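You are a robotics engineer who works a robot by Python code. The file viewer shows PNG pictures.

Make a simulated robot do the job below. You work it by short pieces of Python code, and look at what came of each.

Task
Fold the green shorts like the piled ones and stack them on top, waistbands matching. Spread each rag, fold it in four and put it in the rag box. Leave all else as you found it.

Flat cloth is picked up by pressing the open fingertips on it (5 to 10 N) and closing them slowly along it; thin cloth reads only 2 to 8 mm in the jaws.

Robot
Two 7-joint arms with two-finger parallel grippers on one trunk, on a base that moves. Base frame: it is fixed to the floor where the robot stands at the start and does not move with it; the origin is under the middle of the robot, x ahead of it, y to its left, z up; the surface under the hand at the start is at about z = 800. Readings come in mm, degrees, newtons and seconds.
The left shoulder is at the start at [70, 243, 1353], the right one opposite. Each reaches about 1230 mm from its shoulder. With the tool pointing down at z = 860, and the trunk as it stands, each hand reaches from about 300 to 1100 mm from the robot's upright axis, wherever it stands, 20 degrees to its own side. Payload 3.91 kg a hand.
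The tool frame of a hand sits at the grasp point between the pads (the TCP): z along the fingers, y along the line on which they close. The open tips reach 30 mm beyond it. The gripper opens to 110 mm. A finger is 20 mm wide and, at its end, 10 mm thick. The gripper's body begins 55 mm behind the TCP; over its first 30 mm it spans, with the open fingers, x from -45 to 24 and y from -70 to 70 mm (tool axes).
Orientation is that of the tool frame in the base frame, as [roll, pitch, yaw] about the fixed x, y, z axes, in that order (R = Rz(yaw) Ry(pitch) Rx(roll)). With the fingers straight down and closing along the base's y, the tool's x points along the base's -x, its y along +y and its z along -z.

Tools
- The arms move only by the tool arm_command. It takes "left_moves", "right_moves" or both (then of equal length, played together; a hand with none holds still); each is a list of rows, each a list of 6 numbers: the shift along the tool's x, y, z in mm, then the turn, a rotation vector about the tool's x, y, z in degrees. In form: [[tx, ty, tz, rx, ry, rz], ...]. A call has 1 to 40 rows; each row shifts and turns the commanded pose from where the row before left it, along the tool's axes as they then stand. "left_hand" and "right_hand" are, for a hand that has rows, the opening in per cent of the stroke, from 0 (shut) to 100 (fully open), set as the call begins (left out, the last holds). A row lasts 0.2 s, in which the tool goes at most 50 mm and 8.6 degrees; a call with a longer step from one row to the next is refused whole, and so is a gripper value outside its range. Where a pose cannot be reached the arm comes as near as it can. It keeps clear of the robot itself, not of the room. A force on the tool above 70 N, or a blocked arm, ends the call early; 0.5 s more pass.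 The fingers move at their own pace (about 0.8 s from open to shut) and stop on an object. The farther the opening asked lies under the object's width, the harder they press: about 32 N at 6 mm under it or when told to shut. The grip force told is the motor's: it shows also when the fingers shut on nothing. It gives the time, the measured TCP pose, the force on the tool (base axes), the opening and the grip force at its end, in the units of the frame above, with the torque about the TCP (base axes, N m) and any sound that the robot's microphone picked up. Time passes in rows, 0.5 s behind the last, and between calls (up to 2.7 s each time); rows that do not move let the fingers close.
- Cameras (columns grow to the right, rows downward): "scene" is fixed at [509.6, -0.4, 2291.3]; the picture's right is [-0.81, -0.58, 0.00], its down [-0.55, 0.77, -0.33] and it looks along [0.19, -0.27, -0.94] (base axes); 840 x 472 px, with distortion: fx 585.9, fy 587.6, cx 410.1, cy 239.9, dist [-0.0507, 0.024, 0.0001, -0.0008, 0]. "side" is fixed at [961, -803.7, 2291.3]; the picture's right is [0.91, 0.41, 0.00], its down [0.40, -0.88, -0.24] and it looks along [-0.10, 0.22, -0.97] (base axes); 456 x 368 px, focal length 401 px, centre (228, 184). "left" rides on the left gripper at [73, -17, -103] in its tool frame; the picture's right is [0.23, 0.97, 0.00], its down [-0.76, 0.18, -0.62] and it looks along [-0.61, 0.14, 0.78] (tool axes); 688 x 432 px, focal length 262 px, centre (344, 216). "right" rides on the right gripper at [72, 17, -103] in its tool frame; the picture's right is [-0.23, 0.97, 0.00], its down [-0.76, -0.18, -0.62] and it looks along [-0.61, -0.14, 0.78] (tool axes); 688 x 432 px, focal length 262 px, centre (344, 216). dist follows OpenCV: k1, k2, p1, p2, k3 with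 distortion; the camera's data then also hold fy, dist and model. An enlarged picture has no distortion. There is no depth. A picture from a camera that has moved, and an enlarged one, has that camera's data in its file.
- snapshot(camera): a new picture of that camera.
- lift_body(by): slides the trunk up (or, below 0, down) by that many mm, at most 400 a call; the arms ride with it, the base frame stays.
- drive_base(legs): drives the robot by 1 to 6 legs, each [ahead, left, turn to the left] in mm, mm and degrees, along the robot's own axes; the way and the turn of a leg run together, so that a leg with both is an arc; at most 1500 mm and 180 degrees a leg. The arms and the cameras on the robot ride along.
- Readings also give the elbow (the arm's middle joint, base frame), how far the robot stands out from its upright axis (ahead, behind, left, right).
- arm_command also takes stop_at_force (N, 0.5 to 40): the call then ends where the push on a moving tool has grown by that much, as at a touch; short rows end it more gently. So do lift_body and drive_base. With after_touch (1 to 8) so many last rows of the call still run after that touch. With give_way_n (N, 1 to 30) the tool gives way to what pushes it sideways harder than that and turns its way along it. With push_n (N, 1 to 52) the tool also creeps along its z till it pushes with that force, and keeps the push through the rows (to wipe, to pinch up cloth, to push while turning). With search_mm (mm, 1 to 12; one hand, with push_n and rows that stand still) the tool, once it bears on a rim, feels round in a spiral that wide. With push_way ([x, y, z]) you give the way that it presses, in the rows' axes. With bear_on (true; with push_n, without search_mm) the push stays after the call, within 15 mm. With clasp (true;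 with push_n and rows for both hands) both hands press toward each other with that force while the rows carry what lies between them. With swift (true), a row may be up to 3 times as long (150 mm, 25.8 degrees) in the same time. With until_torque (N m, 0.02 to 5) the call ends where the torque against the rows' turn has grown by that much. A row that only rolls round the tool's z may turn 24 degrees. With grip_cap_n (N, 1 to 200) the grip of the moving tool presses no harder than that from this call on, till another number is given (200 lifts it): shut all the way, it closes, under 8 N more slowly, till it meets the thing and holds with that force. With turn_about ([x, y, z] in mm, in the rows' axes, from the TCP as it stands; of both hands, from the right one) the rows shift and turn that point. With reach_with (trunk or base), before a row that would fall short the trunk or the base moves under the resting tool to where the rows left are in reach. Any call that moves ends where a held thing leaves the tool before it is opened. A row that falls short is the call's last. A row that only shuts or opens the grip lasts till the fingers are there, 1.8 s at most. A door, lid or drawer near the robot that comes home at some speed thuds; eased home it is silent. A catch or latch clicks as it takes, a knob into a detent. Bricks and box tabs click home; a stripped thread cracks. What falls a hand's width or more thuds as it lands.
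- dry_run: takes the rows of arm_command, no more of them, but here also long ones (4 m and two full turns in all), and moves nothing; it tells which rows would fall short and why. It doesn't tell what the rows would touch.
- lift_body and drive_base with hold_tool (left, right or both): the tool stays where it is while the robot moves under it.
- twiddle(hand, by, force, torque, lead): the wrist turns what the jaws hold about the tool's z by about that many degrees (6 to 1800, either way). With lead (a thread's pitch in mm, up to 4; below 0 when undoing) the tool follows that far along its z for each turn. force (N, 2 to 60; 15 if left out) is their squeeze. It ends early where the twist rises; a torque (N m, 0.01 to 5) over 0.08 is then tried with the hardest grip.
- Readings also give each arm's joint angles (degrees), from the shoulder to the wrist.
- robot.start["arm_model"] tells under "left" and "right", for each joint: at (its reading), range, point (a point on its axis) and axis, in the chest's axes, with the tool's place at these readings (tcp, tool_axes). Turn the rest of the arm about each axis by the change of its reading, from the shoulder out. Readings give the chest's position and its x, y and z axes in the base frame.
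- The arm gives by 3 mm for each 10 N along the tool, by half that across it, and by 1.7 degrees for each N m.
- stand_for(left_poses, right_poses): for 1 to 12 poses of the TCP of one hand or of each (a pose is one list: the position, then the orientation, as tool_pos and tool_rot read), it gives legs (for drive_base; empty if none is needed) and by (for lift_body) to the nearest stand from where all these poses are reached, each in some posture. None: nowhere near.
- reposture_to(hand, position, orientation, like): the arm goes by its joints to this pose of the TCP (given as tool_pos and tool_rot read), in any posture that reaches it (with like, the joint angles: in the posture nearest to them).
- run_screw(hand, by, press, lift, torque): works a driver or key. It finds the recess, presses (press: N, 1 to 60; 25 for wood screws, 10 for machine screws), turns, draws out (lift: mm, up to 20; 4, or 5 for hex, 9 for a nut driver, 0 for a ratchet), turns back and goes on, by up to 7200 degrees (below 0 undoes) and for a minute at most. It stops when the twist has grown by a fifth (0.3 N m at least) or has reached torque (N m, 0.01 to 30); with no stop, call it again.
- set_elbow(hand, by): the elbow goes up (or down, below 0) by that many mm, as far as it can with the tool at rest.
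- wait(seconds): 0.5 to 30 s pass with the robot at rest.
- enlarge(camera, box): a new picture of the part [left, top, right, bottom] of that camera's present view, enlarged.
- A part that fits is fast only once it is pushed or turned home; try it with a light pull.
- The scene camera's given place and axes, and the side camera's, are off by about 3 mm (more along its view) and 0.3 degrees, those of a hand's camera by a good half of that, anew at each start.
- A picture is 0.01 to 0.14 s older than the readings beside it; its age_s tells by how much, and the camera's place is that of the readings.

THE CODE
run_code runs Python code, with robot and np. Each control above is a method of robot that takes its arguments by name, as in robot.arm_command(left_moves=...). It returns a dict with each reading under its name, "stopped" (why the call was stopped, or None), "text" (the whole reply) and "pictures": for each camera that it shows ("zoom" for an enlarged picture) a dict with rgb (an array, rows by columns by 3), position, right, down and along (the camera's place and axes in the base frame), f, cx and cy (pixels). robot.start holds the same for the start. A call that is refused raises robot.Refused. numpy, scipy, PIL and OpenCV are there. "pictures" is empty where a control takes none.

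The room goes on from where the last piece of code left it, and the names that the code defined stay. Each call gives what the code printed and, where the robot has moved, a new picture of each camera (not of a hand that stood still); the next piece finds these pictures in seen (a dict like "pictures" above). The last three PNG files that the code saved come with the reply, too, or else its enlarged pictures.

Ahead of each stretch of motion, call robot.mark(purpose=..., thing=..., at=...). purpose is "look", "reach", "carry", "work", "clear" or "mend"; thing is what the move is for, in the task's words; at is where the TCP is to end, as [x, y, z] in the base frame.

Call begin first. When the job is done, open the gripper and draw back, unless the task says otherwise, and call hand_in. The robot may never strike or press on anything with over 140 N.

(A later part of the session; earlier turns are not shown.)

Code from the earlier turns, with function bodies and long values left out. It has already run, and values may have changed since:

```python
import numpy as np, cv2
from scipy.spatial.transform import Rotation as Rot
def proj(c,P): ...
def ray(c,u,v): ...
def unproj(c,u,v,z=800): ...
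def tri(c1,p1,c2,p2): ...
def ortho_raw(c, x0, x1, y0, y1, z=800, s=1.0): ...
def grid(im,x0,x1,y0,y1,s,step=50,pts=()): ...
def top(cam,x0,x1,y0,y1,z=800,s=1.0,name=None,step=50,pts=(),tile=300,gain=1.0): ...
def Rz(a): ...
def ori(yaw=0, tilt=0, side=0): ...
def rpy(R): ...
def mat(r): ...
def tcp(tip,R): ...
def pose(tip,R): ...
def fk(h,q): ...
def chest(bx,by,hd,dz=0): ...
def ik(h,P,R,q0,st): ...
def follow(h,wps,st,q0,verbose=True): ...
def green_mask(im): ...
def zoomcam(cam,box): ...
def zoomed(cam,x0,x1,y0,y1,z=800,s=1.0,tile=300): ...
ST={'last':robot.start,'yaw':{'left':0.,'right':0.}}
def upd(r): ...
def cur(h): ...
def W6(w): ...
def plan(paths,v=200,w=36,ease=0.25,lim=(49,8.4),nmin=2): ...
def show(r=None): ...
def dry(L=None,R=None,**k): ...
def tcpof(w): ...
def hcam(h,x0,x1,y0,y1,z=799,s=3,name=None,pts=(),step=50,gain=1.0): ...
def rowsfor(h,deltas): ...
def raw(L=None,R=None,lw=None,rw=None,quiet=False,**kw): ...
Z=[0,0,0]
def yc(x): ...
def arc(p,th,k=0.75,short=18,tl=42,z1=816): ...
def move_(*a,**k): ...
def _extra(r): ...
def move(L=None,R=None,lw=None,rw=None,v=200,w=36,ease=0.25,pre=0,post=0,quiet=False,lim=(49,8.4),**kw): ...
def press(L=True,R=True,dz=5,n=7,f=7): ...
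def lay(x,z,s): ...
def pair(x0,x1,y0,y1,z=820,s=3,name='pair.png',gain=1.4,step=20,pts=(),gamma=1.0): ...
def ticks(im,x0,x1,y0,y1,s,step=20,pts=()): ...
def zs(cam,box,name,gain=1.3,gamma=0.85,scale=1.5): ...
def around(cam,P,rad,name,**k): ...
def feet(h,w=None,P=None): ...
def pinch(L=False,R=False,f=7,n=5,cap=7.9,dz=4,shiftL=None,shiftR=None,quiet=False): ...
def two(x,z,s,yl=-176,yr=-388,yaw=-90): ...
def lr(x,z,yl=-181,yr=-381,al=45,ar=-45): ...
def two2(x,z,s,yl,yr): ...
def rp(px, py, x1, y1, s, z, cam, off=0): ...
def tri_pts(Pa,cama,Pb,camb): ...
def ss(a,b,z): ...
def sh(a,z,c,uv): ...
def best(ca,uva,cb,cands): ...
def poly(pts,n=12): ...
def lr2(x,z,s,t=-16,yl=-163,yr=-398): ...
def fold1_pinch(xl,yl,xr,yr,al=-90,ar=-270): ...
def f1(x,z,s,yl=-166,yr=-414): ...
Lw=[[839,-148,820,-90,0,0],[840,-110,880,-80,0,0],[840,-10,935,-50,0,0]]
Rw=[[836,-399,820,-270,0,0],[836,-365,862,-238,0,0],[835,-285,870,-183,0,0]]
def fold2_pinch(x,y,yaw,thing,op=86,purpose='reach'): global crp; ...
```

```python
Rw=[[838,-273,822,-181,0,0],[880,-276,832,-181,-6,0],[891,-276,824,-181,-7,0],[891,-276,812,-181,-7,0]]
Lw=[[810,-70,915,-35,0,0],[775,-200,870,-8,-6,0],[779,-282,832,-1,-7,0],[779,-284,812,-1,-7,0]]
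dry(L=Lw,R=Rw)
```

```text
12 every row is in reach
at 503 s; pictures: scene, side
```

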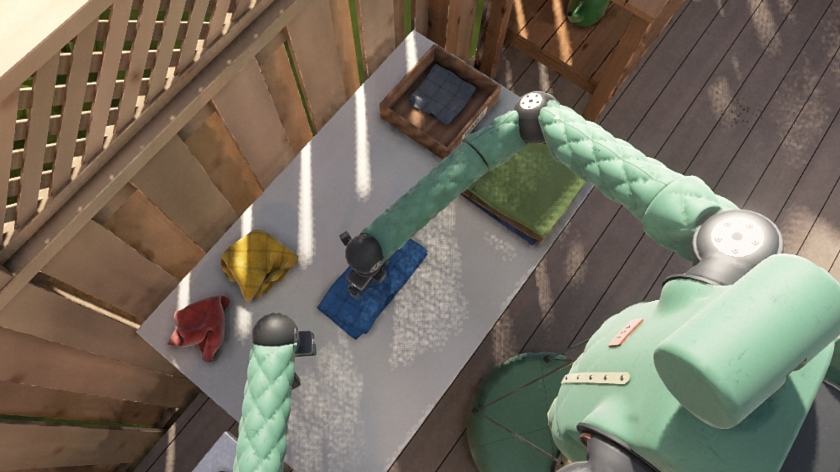

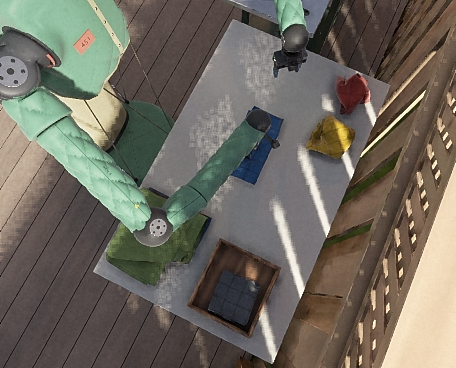

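```python
robot.mark(purpose='reach',thing='blue rag',at=tcpof(Lw[-1]))
move(L=[[836,-20,931,-47,0,0]],R=[[833,-273,818,-181,0,0]],v=100,quiet=True)
move(L=Lw,R=Rw[1:2]+Rw[1:],lw=82,rw=60,v=170,quiet=True)
show()
raw(L=[[0,0,-5]]+[Z]*4,R=[[0,0,-5]]+[Z]*4,push_n=4,quiet=True)
show()
raw(L=[[0,3.2,0]]*3+[Z],R=[Z]*4,lw=101,push_n=4)
pair(720,960,-450,-110,z=803,s=2.3,gain=1.5,gamma=0.8)
```

```text
left tip [ 778.8 -284.   812.4   -1.    -6.9    0.2] w 81.6 grip 0.1 F [0.4, -0.6, -0.4] q [ 57.  35. -88. 113.  51. -83.  79.] elb [619.0, 197.0, 1103.0]
right tip [ 890.9 -275.5  811.9 -181.1   -6.8   -0. ] w 60.2 grip 0.1 F [-0.3, -0.8, 0.4] q [  64.   20.  -89.   87. -108.   84.   69.] elb [692.0, -720.0, 1130.0]
t 506.3 base [157.4, -321.0, -0.4] stopped None
left tip [ 779.2 -284.3  803.7   -1.    -7.     0.1] w 81.6 grip 0.0 F [0.5, -0.5, 4.7] q [ 56.  34. -88. 112.  50. -83.  79.] elb [617.0, 195.0, 1099.0]
right tip [ 890.7 -275.6  802.5 -181.2   -6.6    0. ] w 60.2 grip 0.0 F [0.3, -2.0, 6.2] q [  63.   20.  -89.   87. -109.   83.   68.] elb [691.0, -718.0, 1125.0]
t 507.6 base [157.4, -321.0, -0.4] stopped None
left tip [ 779.1 -275.9  803.7   -1.    -6.9    0.1] w 100.2 grip 0.0 F [1.3, -1.9, 4.2] q [ 56.  35. -88. 112.  50. -82.  78.] elb [613.0, 202.0, 1101.0]
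right tip [ 890.8 -275.8  802.6 -181.1   -6.7   -0. ] w 60.2 grip 0.1 F [-0.9, -0.6, 3.8] q [  63.   20.  -89.   87. -109.   83.   68.] elb [691.0, -718.0, 1125.0]
t 508.7 base [157.4, -321.0, -0.4] stopped None
at 509 s; pictures: scene, right, left, side, pair.png
```

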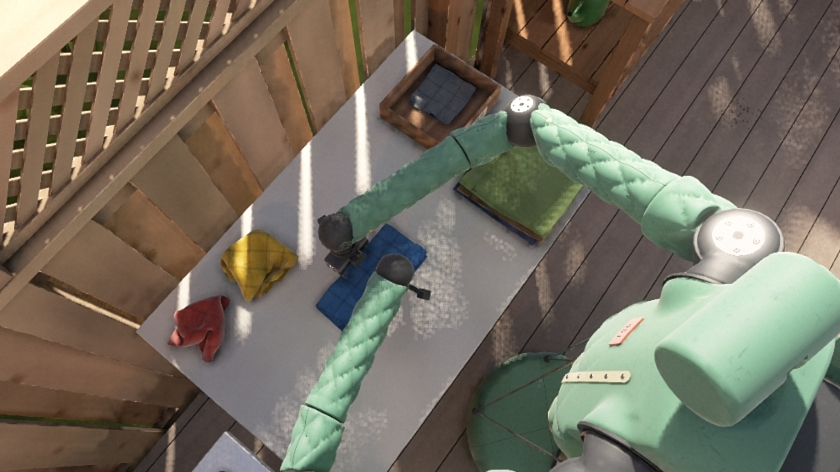

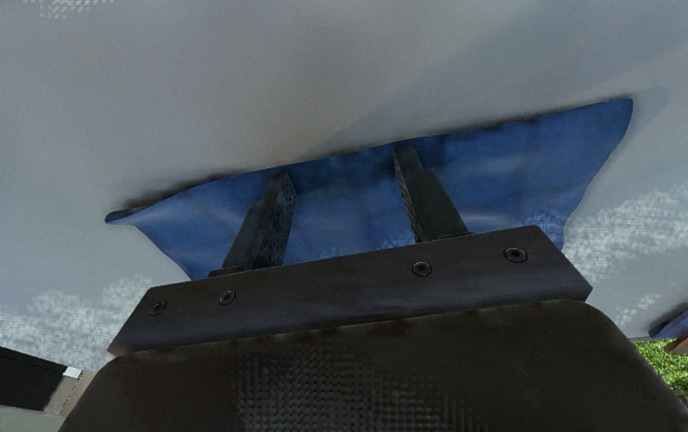

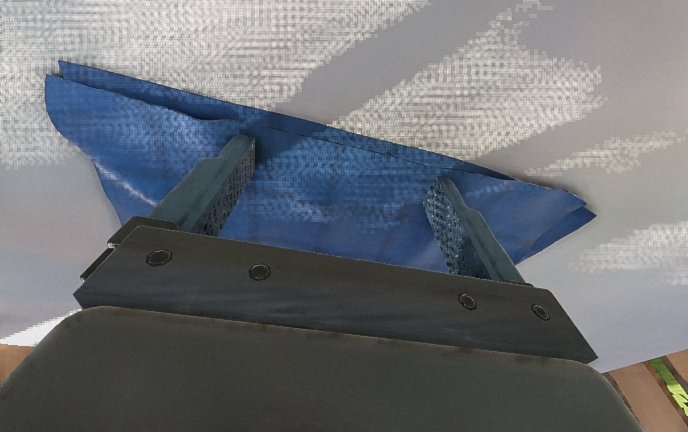

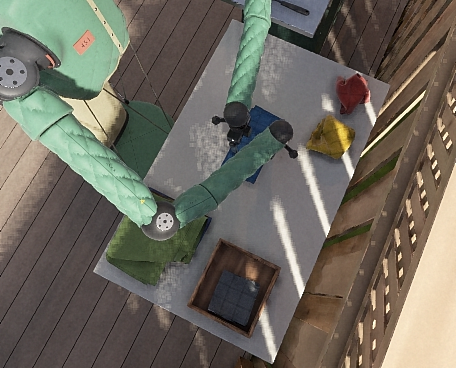

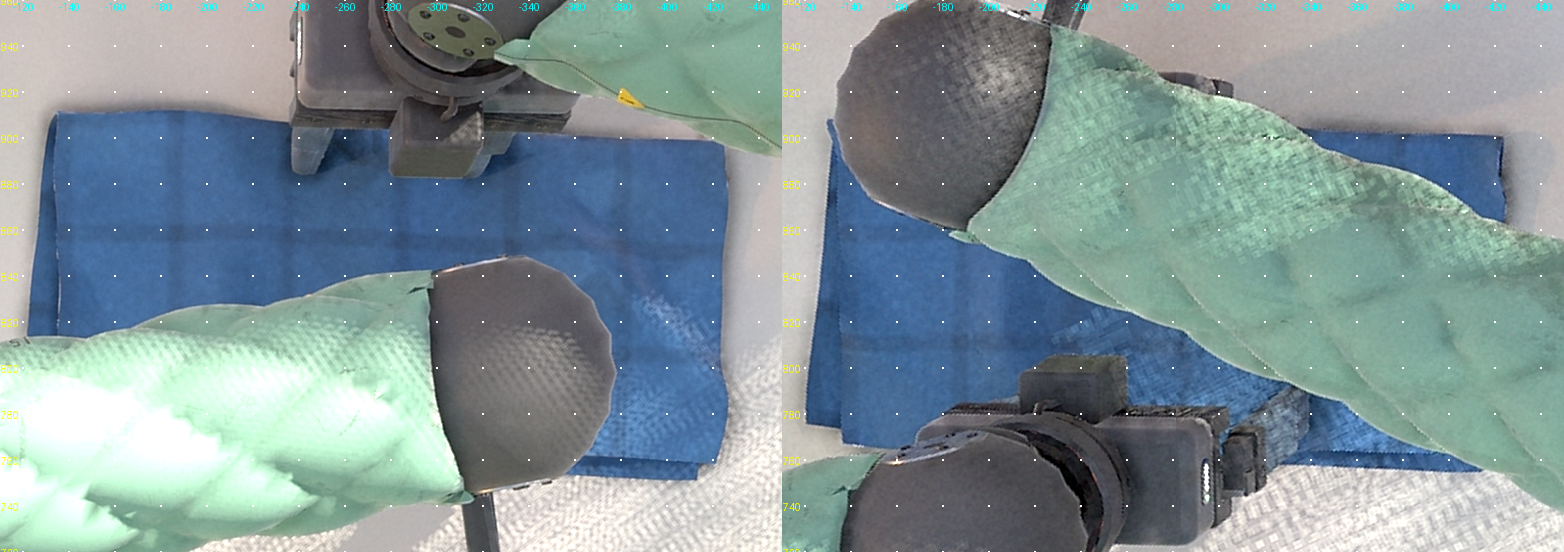

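```python
move(L=[[778,-274,812,-2,-7,0]],v=60,quiet=True)
move(L=[[777,-272.5,811,-2.5,-7,0]],lw=60,post=2,v=60,quiet=True)
raw(L=[[0,0,-4]]+[Z]*4,R=[Z]*5,push_n=8,quiet=True)
raw(L=[Z]*2,R=[Z]*2,lw=0,rw=0,push_n=8,grip_cap_n=7.9,quiet=True)
raw(L=[Z]*2,R=[Z]*2,lw=0,rw=0,grip_cap_n=30)
robot.mark(purpose='work',thing='blue rag',at=tcpof([777,-273,960,-2,-7,0]))
move(L=[[778,-273,850,-2,-7,0]],R=[[890,-276,850,-181.5,-7,0]],v=90)
pair(720,960,-450,-110,z=803,s=2.3,gain=1.5,gamma=0.8)
```

```text
left tip [ 778.7 -272.2  803.8   -2.5   -7.     0.2] w 9.9 grip 29.8 F [1.8, 1.5, 8.5] q [ 56.  36. -88. 112.  50. -82.  76.] elb [610.0, 206.0, 1100.0]
right tip [ 890.5 -275.7  802.5 -180.9   -6.6   -0.1] w 4.8 grip 8.5 F [-1.1, -1.3, 8.9] q [  63.   20.  -89.   86. -109.   83.   68.] elb [691.0, -718.0, 1125.0]
t 517.3 base [157.4, -321.0, -0.4] stopped None
left tip [ 778.1 -273.4  847.3   -2.1   -7.    -0.3] w 8.6 grip 25.6 F [0.7, -0.5, -0.4] q [ 58.  36. -86. 116.  52. -86.  78.] elb [617.0, 209.0, 1114.0]
right tip [ 889.6 -276.7  847.7 -181.3   -7.     0.2] w 4.5 grip 6.6 F [-1.0, -0.7, 0.2] q [  65.   21.  -87.   90. -107.   86.   70.] elb [696.0, -728.0, 1144.0]
t 518.4 base [157.3, -321.0, -0.4] stopped None
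at 518 s; pictures: scene, right, left, side, pair.png
```

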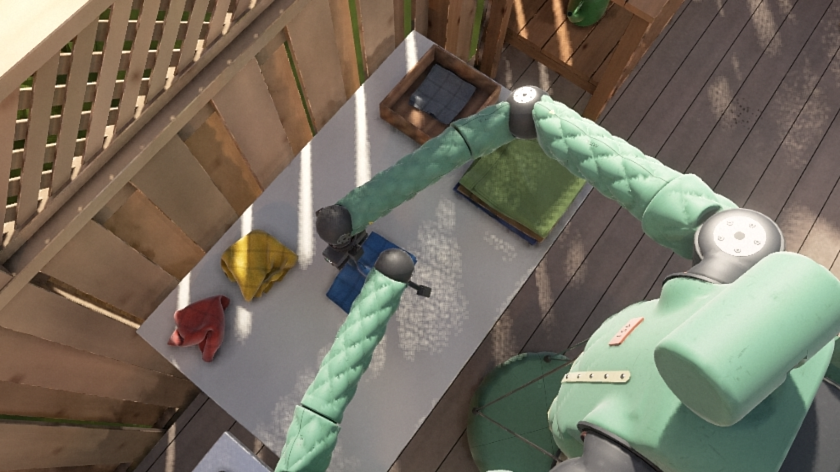

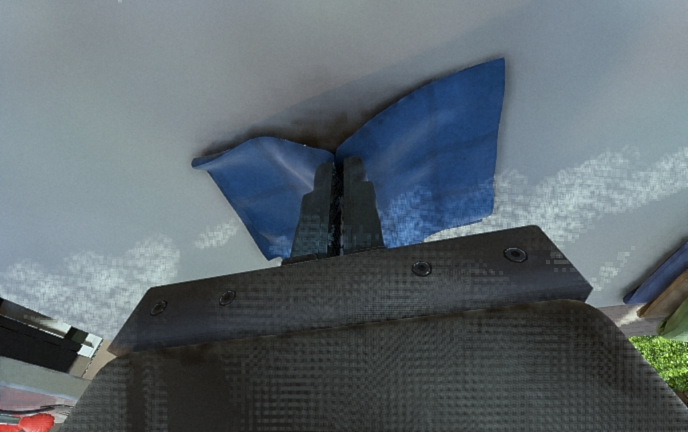

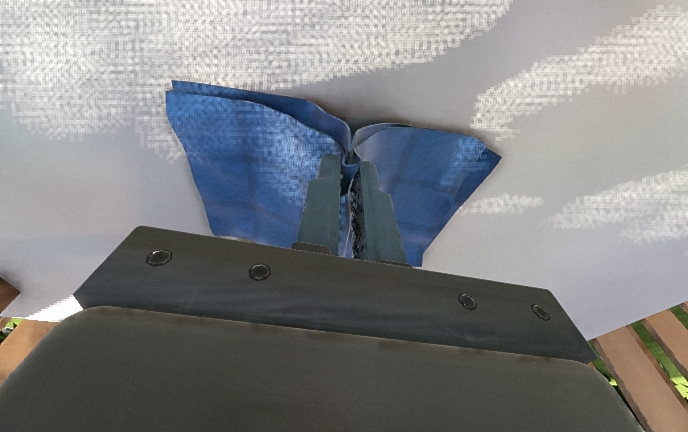

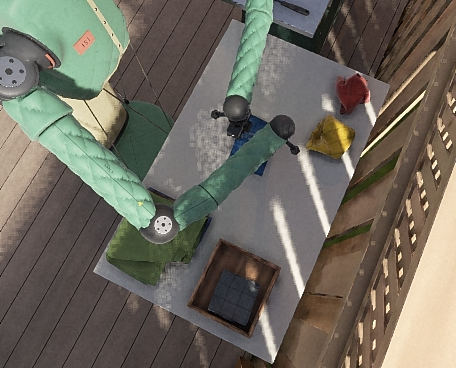

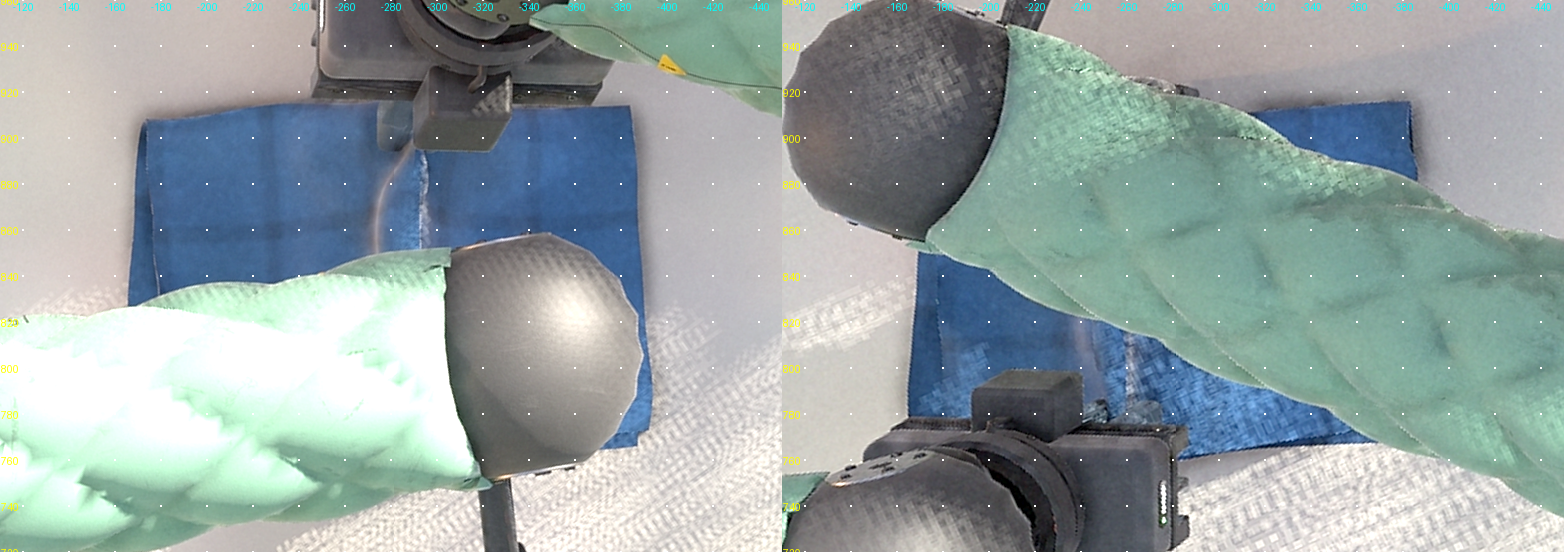

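```python
move(L=[[778,-273,905,-2,-7,0],[790,-282,968,-2,-7,0]],R=[[890,-276,905,-181.5,-7,0],[902,-285,968,-181.5,-7,0]],v=110)
cl=zs('left',[250,20,460,230],'b.png',gain=1.7,gamma=0.8,scale=1.3)
cr=zs('right',[240,20,450,230],'c.png',gain=1.7,gamma=0.8,scale=1.3)
def poses(ws): return [list(tcpof(w))+list(np.round(Rot.from_matrix(ori(*w[3:])).as_euler('xyz',degrees=True),1)) for w in ws]
def bx(y,z,s,xc=975): return [xc-56,y,z,-1.6,-7,-s],[xc+56,y-3,z,-181.6,-7,s]
pts=[bx(-590,972,15),bx(-690,928,22),bx(-755,895,22),bx(-820,862,16),bx(-868,840,5)]
for by in (-470,-520,-570):
    print('base y',by)
    follow('left',[(np.array(w[0][:3],float),ori(*w[0][3:])) for w in pts[1::3]],(157.4,by,-0.4,0),[58,36,-86,116,52,-86,78])
    follow('right',[(np.array(w[1][:3],float),ori(*w[1][3:])) for w in pts[1::3]],(157.4,by,-0.4,0),[65,21,-87,90,-107,86,70])
print(robot.start['arm_model']['left']['range'])
```

```text
left tip [ 789.3 -281.6  967.7   -2.    -6.6    0.1] w 8.6 grip 25.2 F [1.1, -0.6, -0.7] q [ 65.  36. -81. 120.  62. -93.  79.] elb [647.0, 208.0, 1168.0]
right tip [ 902.3 -284.3  967.9 -181.9   -7.4   -0.1] w 4.5 grip 7.4 F [-1.2, -0.7, 0.0] q [  72.   23.  -83.   94. -100.   93.   72.] elb [713.0, -742.0, 1200.0]
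t 520.0 base [157.4, -321.0, -0.4] stopped None
base y -470
left [ 919. -690.  928.] q [  74.   -3.  -94.   72.   64. -102.   76.] err 0.0 0.0 elb [ 746. -299. 1206.]
left [ 919. -868.  840.] q [ 67. -19. -92.  48.  62. -82.  70.] err 0.0 0.0 elb [ 688. -440. 1158.]
right [1031. -693.  928.] q [ 64.  39. -71.  77. -88.  80.  35.] err 0.0 0.0 elb [  625. -1031.  1169.]
right [1031. -871.  840.] q [ 65.  44. -79.  69. -97.  81.  25.] err 0.0 0.0 elb [  603. -1062.  1180.]
base y -520
left [ 919. -690.  928.] q [  75.    2.  -95.   78.   64. -102.   77.] err 0.0 0.0 elb [ 751. -298. 1209.]
left [ 919. -868.  840.] q [ 68. -12. -93.  58.  62. -83.  72.] err 0.0 0.0 elb [ 710. -430. 1154.]
right [1031. -693.  928.] q [ 64.  36. -72.  78. -89.  79.  39.] err 0.0 0.0 elb [  640. -1057.  1164.]
right [1031. -871.  840.] q [ 65.  41. -80.  71. -98.  81.  29.] err 0.0 0.0 elb [  616. -1095.  1176.]
base y -570
left [ 919. -690.  928.] q [  75.    7.  -95.   83.   64. -101.   77.] err 0.0 0.0 elb [ 752. -298. 1212.]
left [ 919. -868.  840.] q [ 68.  -6. -93.  65.  62. -83.  74.] err 0.0 0.0 elb [ 723. -425. 1152.]
right [1031. -693.  928.] q [ 65.  33. -73.  77. -90.  78.  42.] err 0.0 0.0 elb [  656. -1079.  1159.]
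right [1031. -871.  840.] q [ 65.  39. -81.  72. -98.  81.  33.] err 0.0 0.0 elb [  630. -1125.  1172.]
[[-66.0, 170.0], [-23.0, 147.0], [-147.0, 147.0], [2.0, 144.0], [-164.0, 164.0], [-115.0, 115.0], [-172.0, 172.0]]
at 521 s; pictures: scene, right, left, side, b.png, c.png
```

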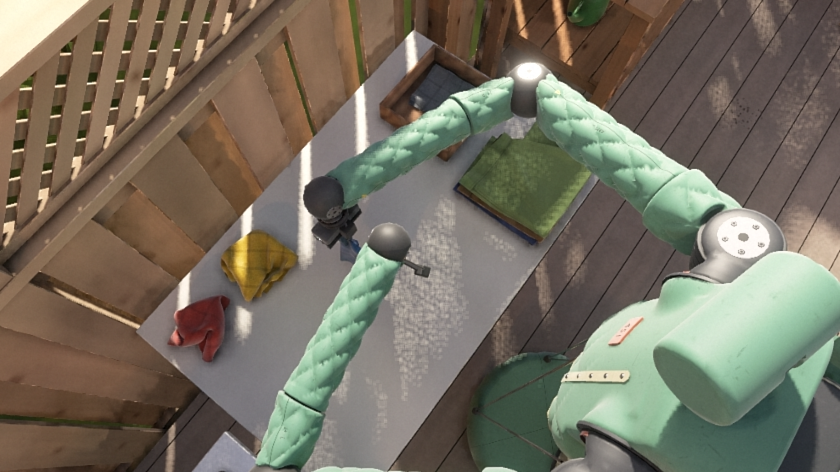

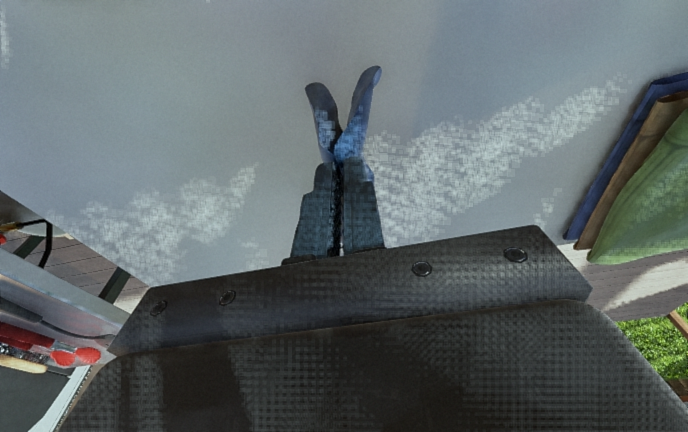

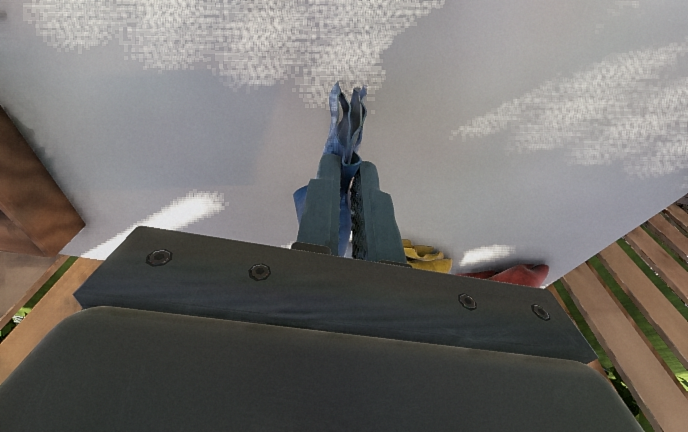

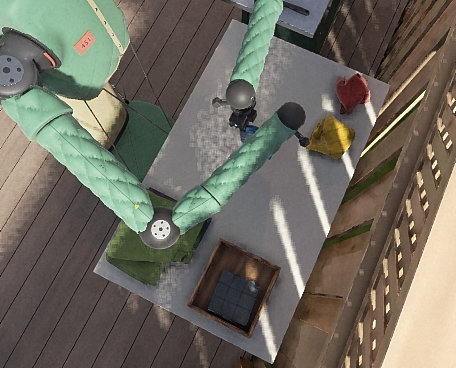

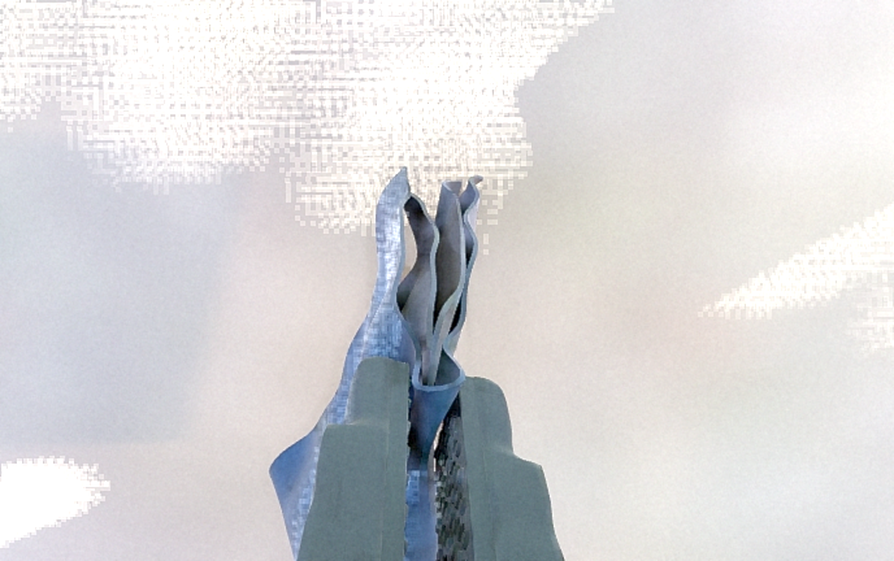

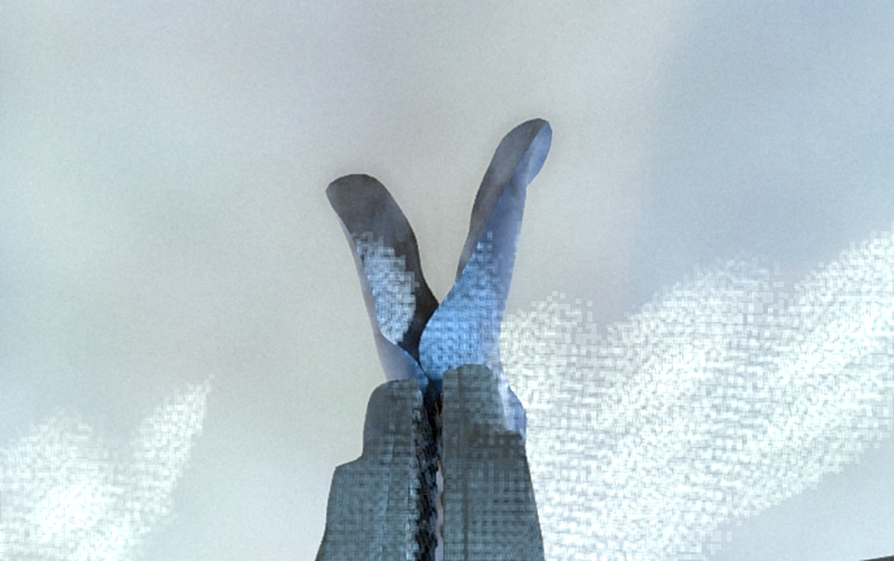

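```python
c1=zs('scene',[440,0,840,230],'a.png',gain=1.3,gamma=0.9,scale=1.3)
c2=zs('side',[60,250,330,368],'b.png',gain=1.5,gamma=0.8,scale=1.8)
for P in [[640,-1080,800],[640,-1080,1000],[640,-1080,1170],[630,-1150,900]]:
    print(P,np.round(proj(c1,np.array([P],float))[0]),np.round(proj(c2,np.array([P],float))[0]))
```

```text
[640, -1080, 800] [[398. 282.]] [[159. 513.]]
[640, -1080, 1000] [[456. 171.]] [[103. 530.]]
[640, -1080, 1170] [[518.  53.]] [[ 39. 550.]]
[630, -1150, 900] [[466. 189.]] [[ 93. 579.]]
at 521 s; pictures: a.png, b.png
```

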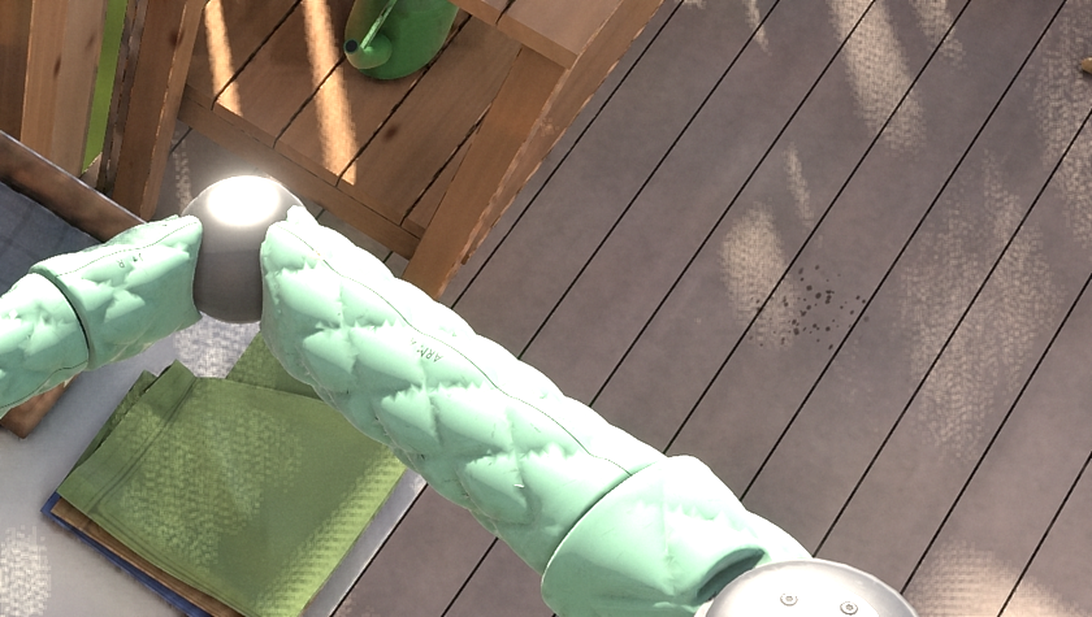

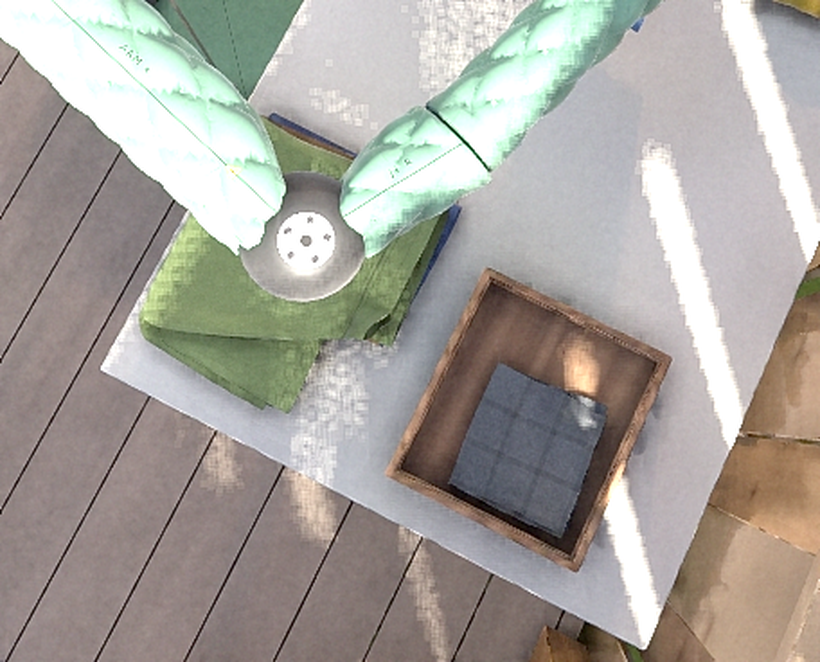

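```python
print('bench leg foot',np.round(unproj(c1,425,295,0)),'top corner if z=850',np.round(unproj(c1,570,65,850)))
robot.mark(purpose='carry',thing='blue rag',at=tcpof([1031,-871,840,-181.6,-7,5]))
upd(robot.drive_base(legs=[[0,-220,0]])); show()
def bx(y,z,s,xc=975): return [xc-56,y,z,-1.6,-7,-s],[xc+56,y-3,z,-181.6,-7,s]
pts=[bx(-590,972,12,950),bx(-690,928,20),bx(-755,895,20),bx(-820,862,15),bx(-866,840,5)]
Lw=[p[0] for p in pts]; Rw=[p[1] for p in pts]
dry(L=Lw,R=Rw,v=130)
```

```text
bench leg foot [  657. -1662.     0.] top corner if z=850 [  620. -1408.   850.]
left tip [ 789.2 -503.2  967.1   -2.2   -7.     0.4] w 8.6 grip 25.8 F [0.8, -0.8, -0.7] q [ 65.  36. -81. 120.  62. -93.  79.] elb [648.0, -15.0, 1167.0]
right tip [ 901.7 -506.2  967.5 -182.1   -7.4   -0.3] w 4.5 grip 7.5 F [-0.9, -0.9, 0.4] q [  72.   23.  -83.   94. -100.   93.   72.] elb [711.0, -965.9, 1200.0]
t 523.0 base [156.4, -545.9, -0.5] stopped None
18 every row is in reach
at 523 s; pictures: scene, right, left, side
```

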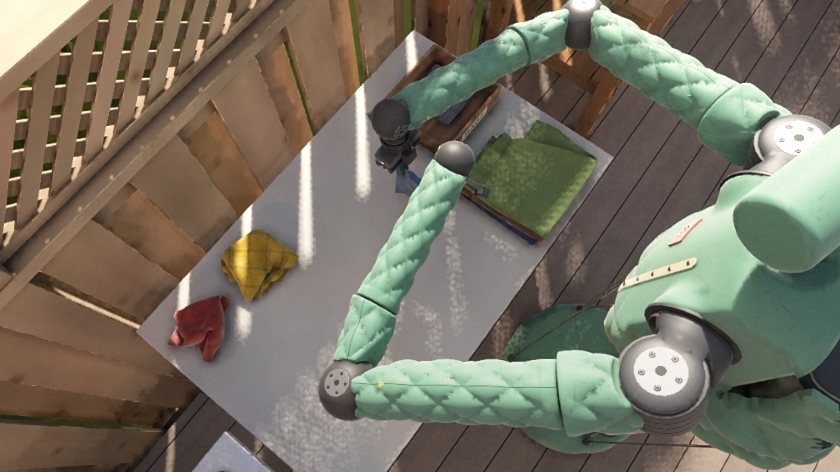

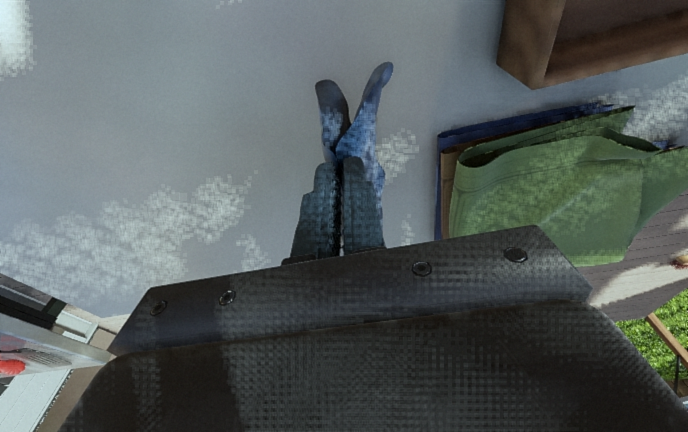

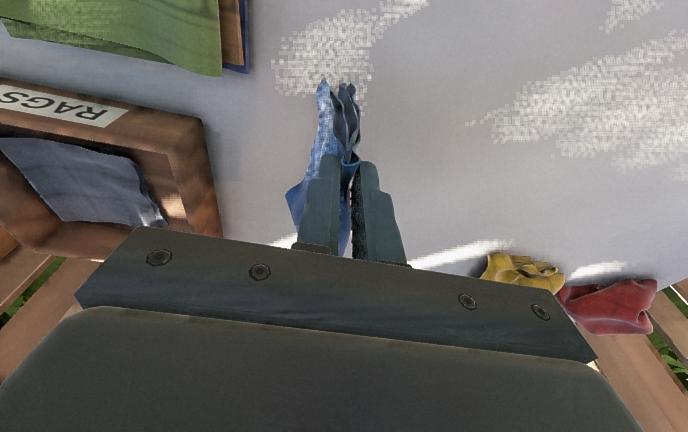

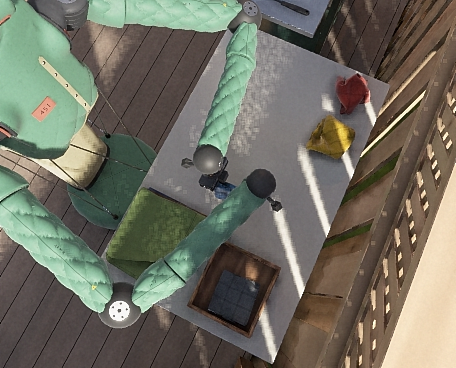

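```python
pts=[bx(-590,972,12,945),bx(-690,928,20,970),bx(-750,895,20,970),bx(-805,862,15,970),bx(-848,838,6,970)]
Lw=[p[0] for p in pts]; Rw=[p[1] for p in pts]
robot.mark(purpose='carry',thing='blue rag',at=tcpof(Rw[-1]))
move(L=Lw,R=Rw,v=130)
pair(850,1130,-950,-650,z=825,s=2.6,gain=1.7,gamma=0.75)
```

```text
left tip [ 914.1 -850.2  836.9   -1.6   -6.8   -6.2] w 8.6 grip 25.7 F [0.7, -0.7, -0.4] q [ 66.  -6. -90.  67.  58. -87.  74.] elb [714.0, -401.0, 1139.0]
right tip [1026.1 -853.2  837.3 -181.6   -6.9    6.5] w 4.5 grip 7.3 F [-1.1, -0.7, 0.5] q [ 64.  41. -78.  75. -99.  81.  34.] elb [613.0, -1114.0, 1171.0]
t 528.1 base [156.4, -545.6, -0.4] stopped None
at 528 s; pictures: scene, right, left, side, pair.png
```

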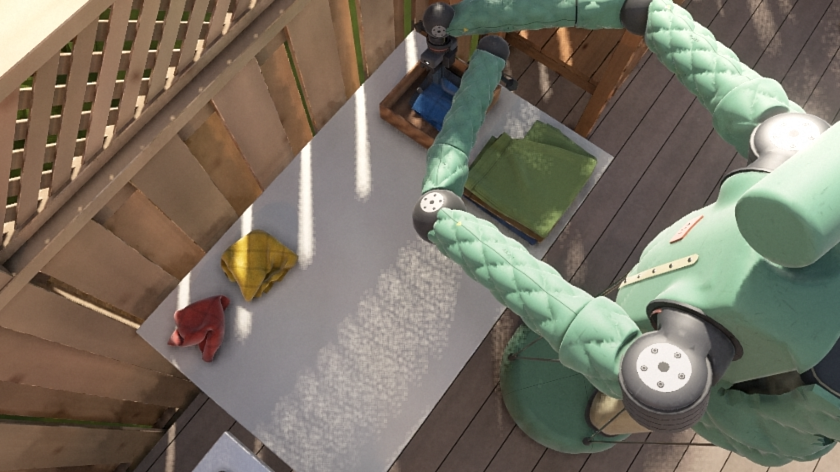

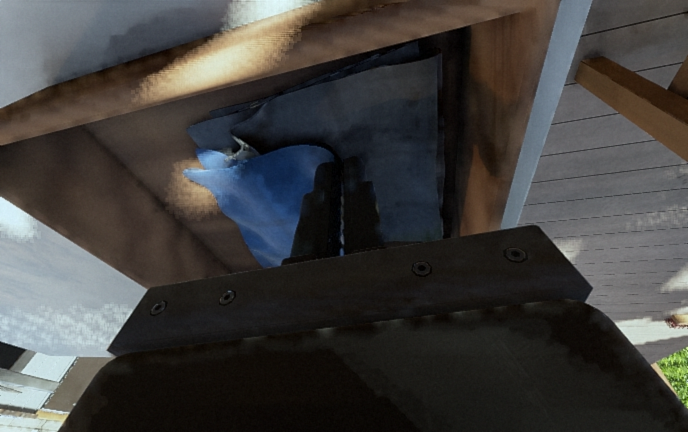

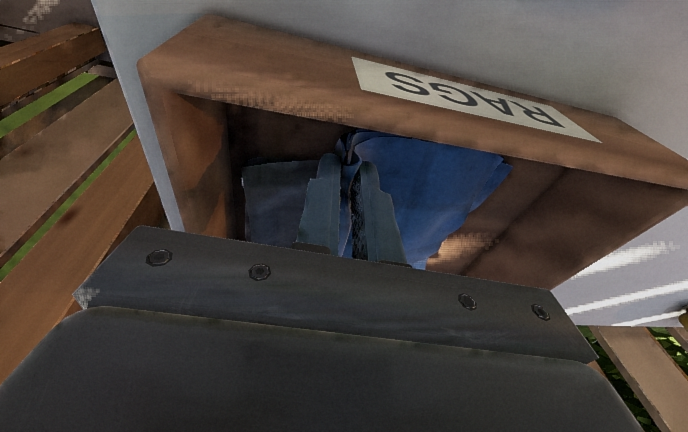

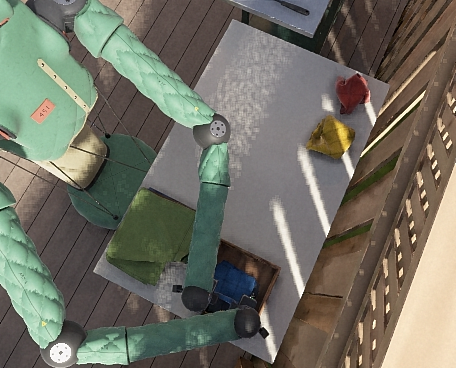

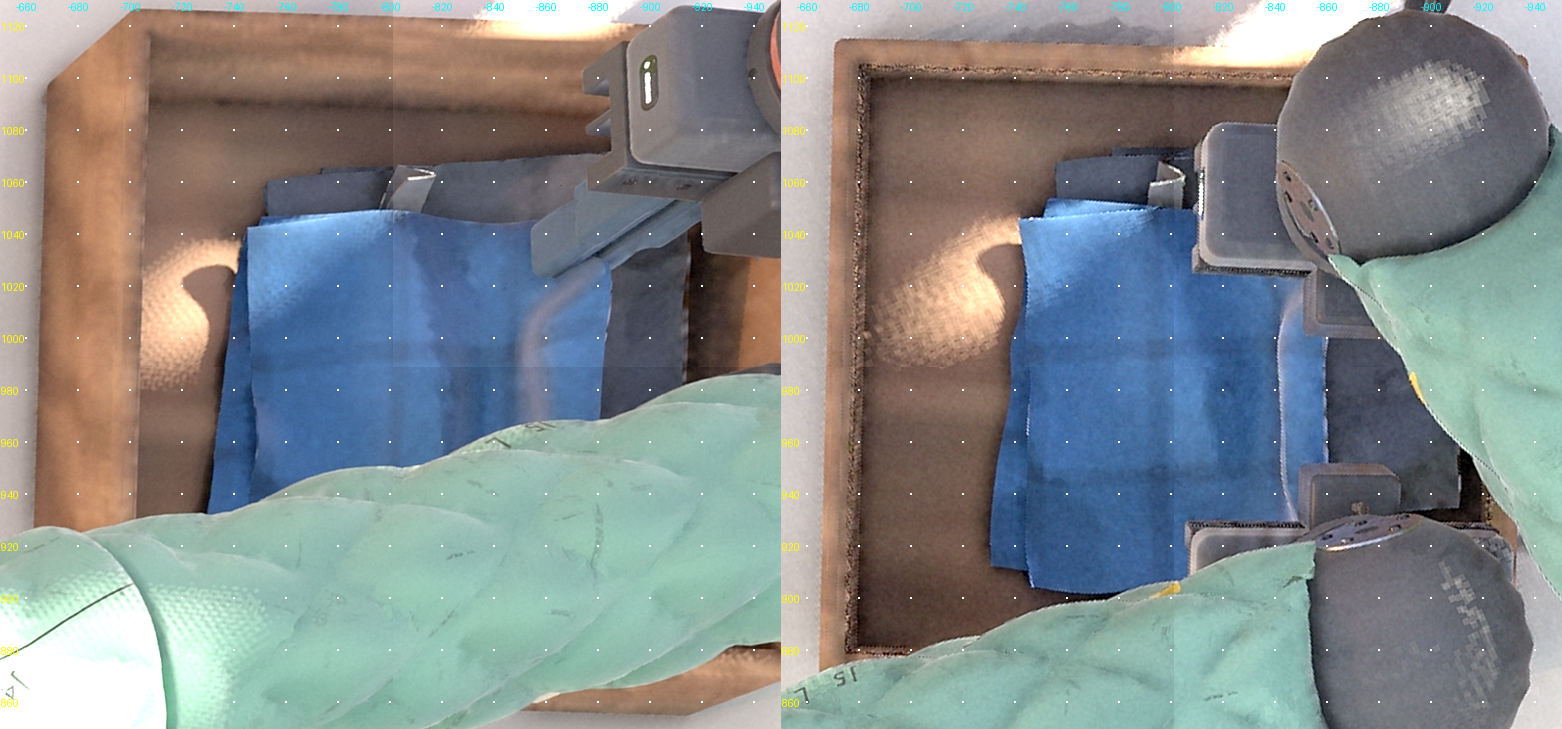

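```python
cr=zs('right',[165,85,345,215],'a.png',gain=2.6,gamma=0.7,scale=1.7)
cl=zs('left',[330,110,530,240],'b.png',gain=2.2,gamma=0.75,scale=1.5)
```

```text
at 528 s; pictures: a.png, b.png
```

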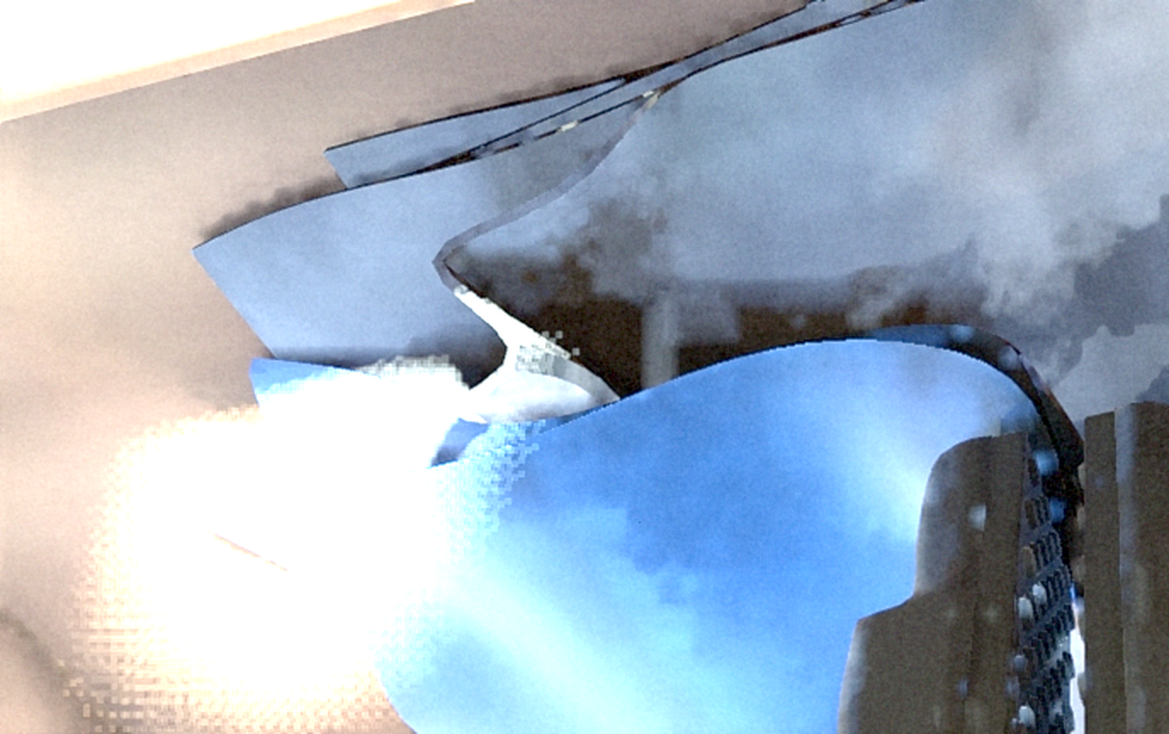

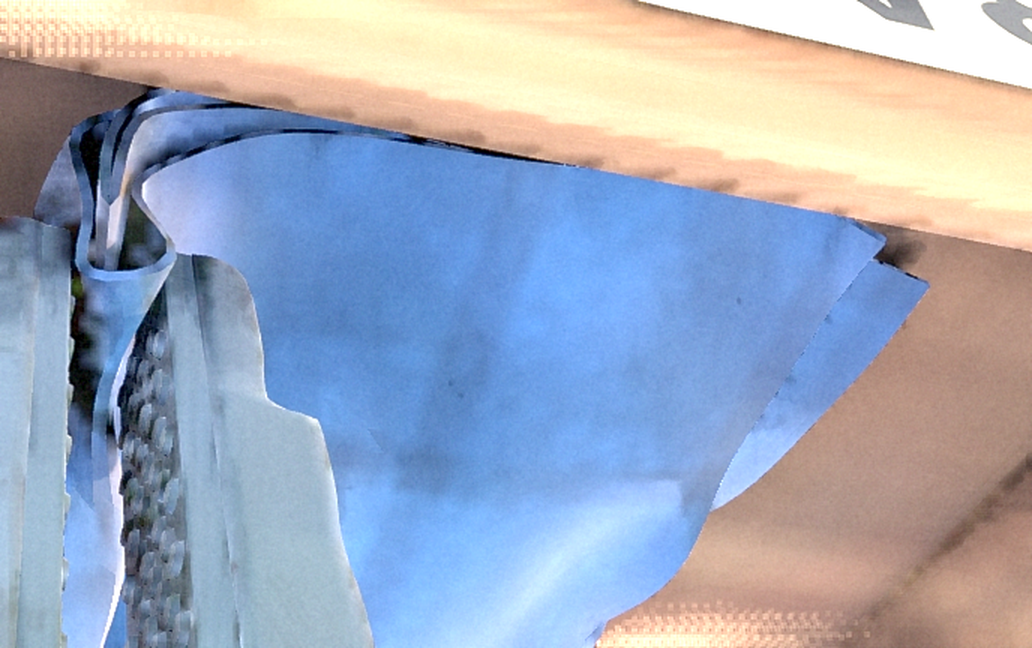

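```python
pts=[bx(-800,846,4,970),bx(-765,880,0,970),bx(-750,940,0,970),bx(-770,1005,0,972),bx(-860,1015,-5,974),bx(-985,1005,-8,975)]
Lw=[p[0] for p in pts]; Rw=[p[1] for p in pts]
dry(L=Lw,R=Rw,v=130)
robot.mark(purpose='mend',thing='grey rag',at=tcpof(Rw[3]))
move(L=Lw[:4],R=Rw[:4],v=110)
pair(850,1130,-950,-650,z=818,s=2.6,gain=1.7,gamma=0.75)
cr=zs('right',[200,20,500,220],'a.png',gain=2.2,gamma=0.75,scale=1.4)
```

```text
18 every row is in reach
left tip [ 915.2 -769.5 1005.2   -1.4   -7.     0.1] w 8.6 grip 25.4 F [1.0, -0.4, -0.6] q [ 72.   6. -81.  87.  64. -94.  77.] elb [745.0, -283.0, 1196.0]
right tip [1028.6 -771.3 1004.8 -181.6   -7.1   -0.1] w 4.5 grip 7.2 F [-1.2, -0.9, 0.1] q [ 74.  37. -78.  83. -99.  95.  46.] elb [658.0, -1089.0, 1238.0]
t 530.8 base [156.4, -545.6, -0.4] stopped None
at 533 s; pictures: scene, right, left, side, pair.png, a.png
```

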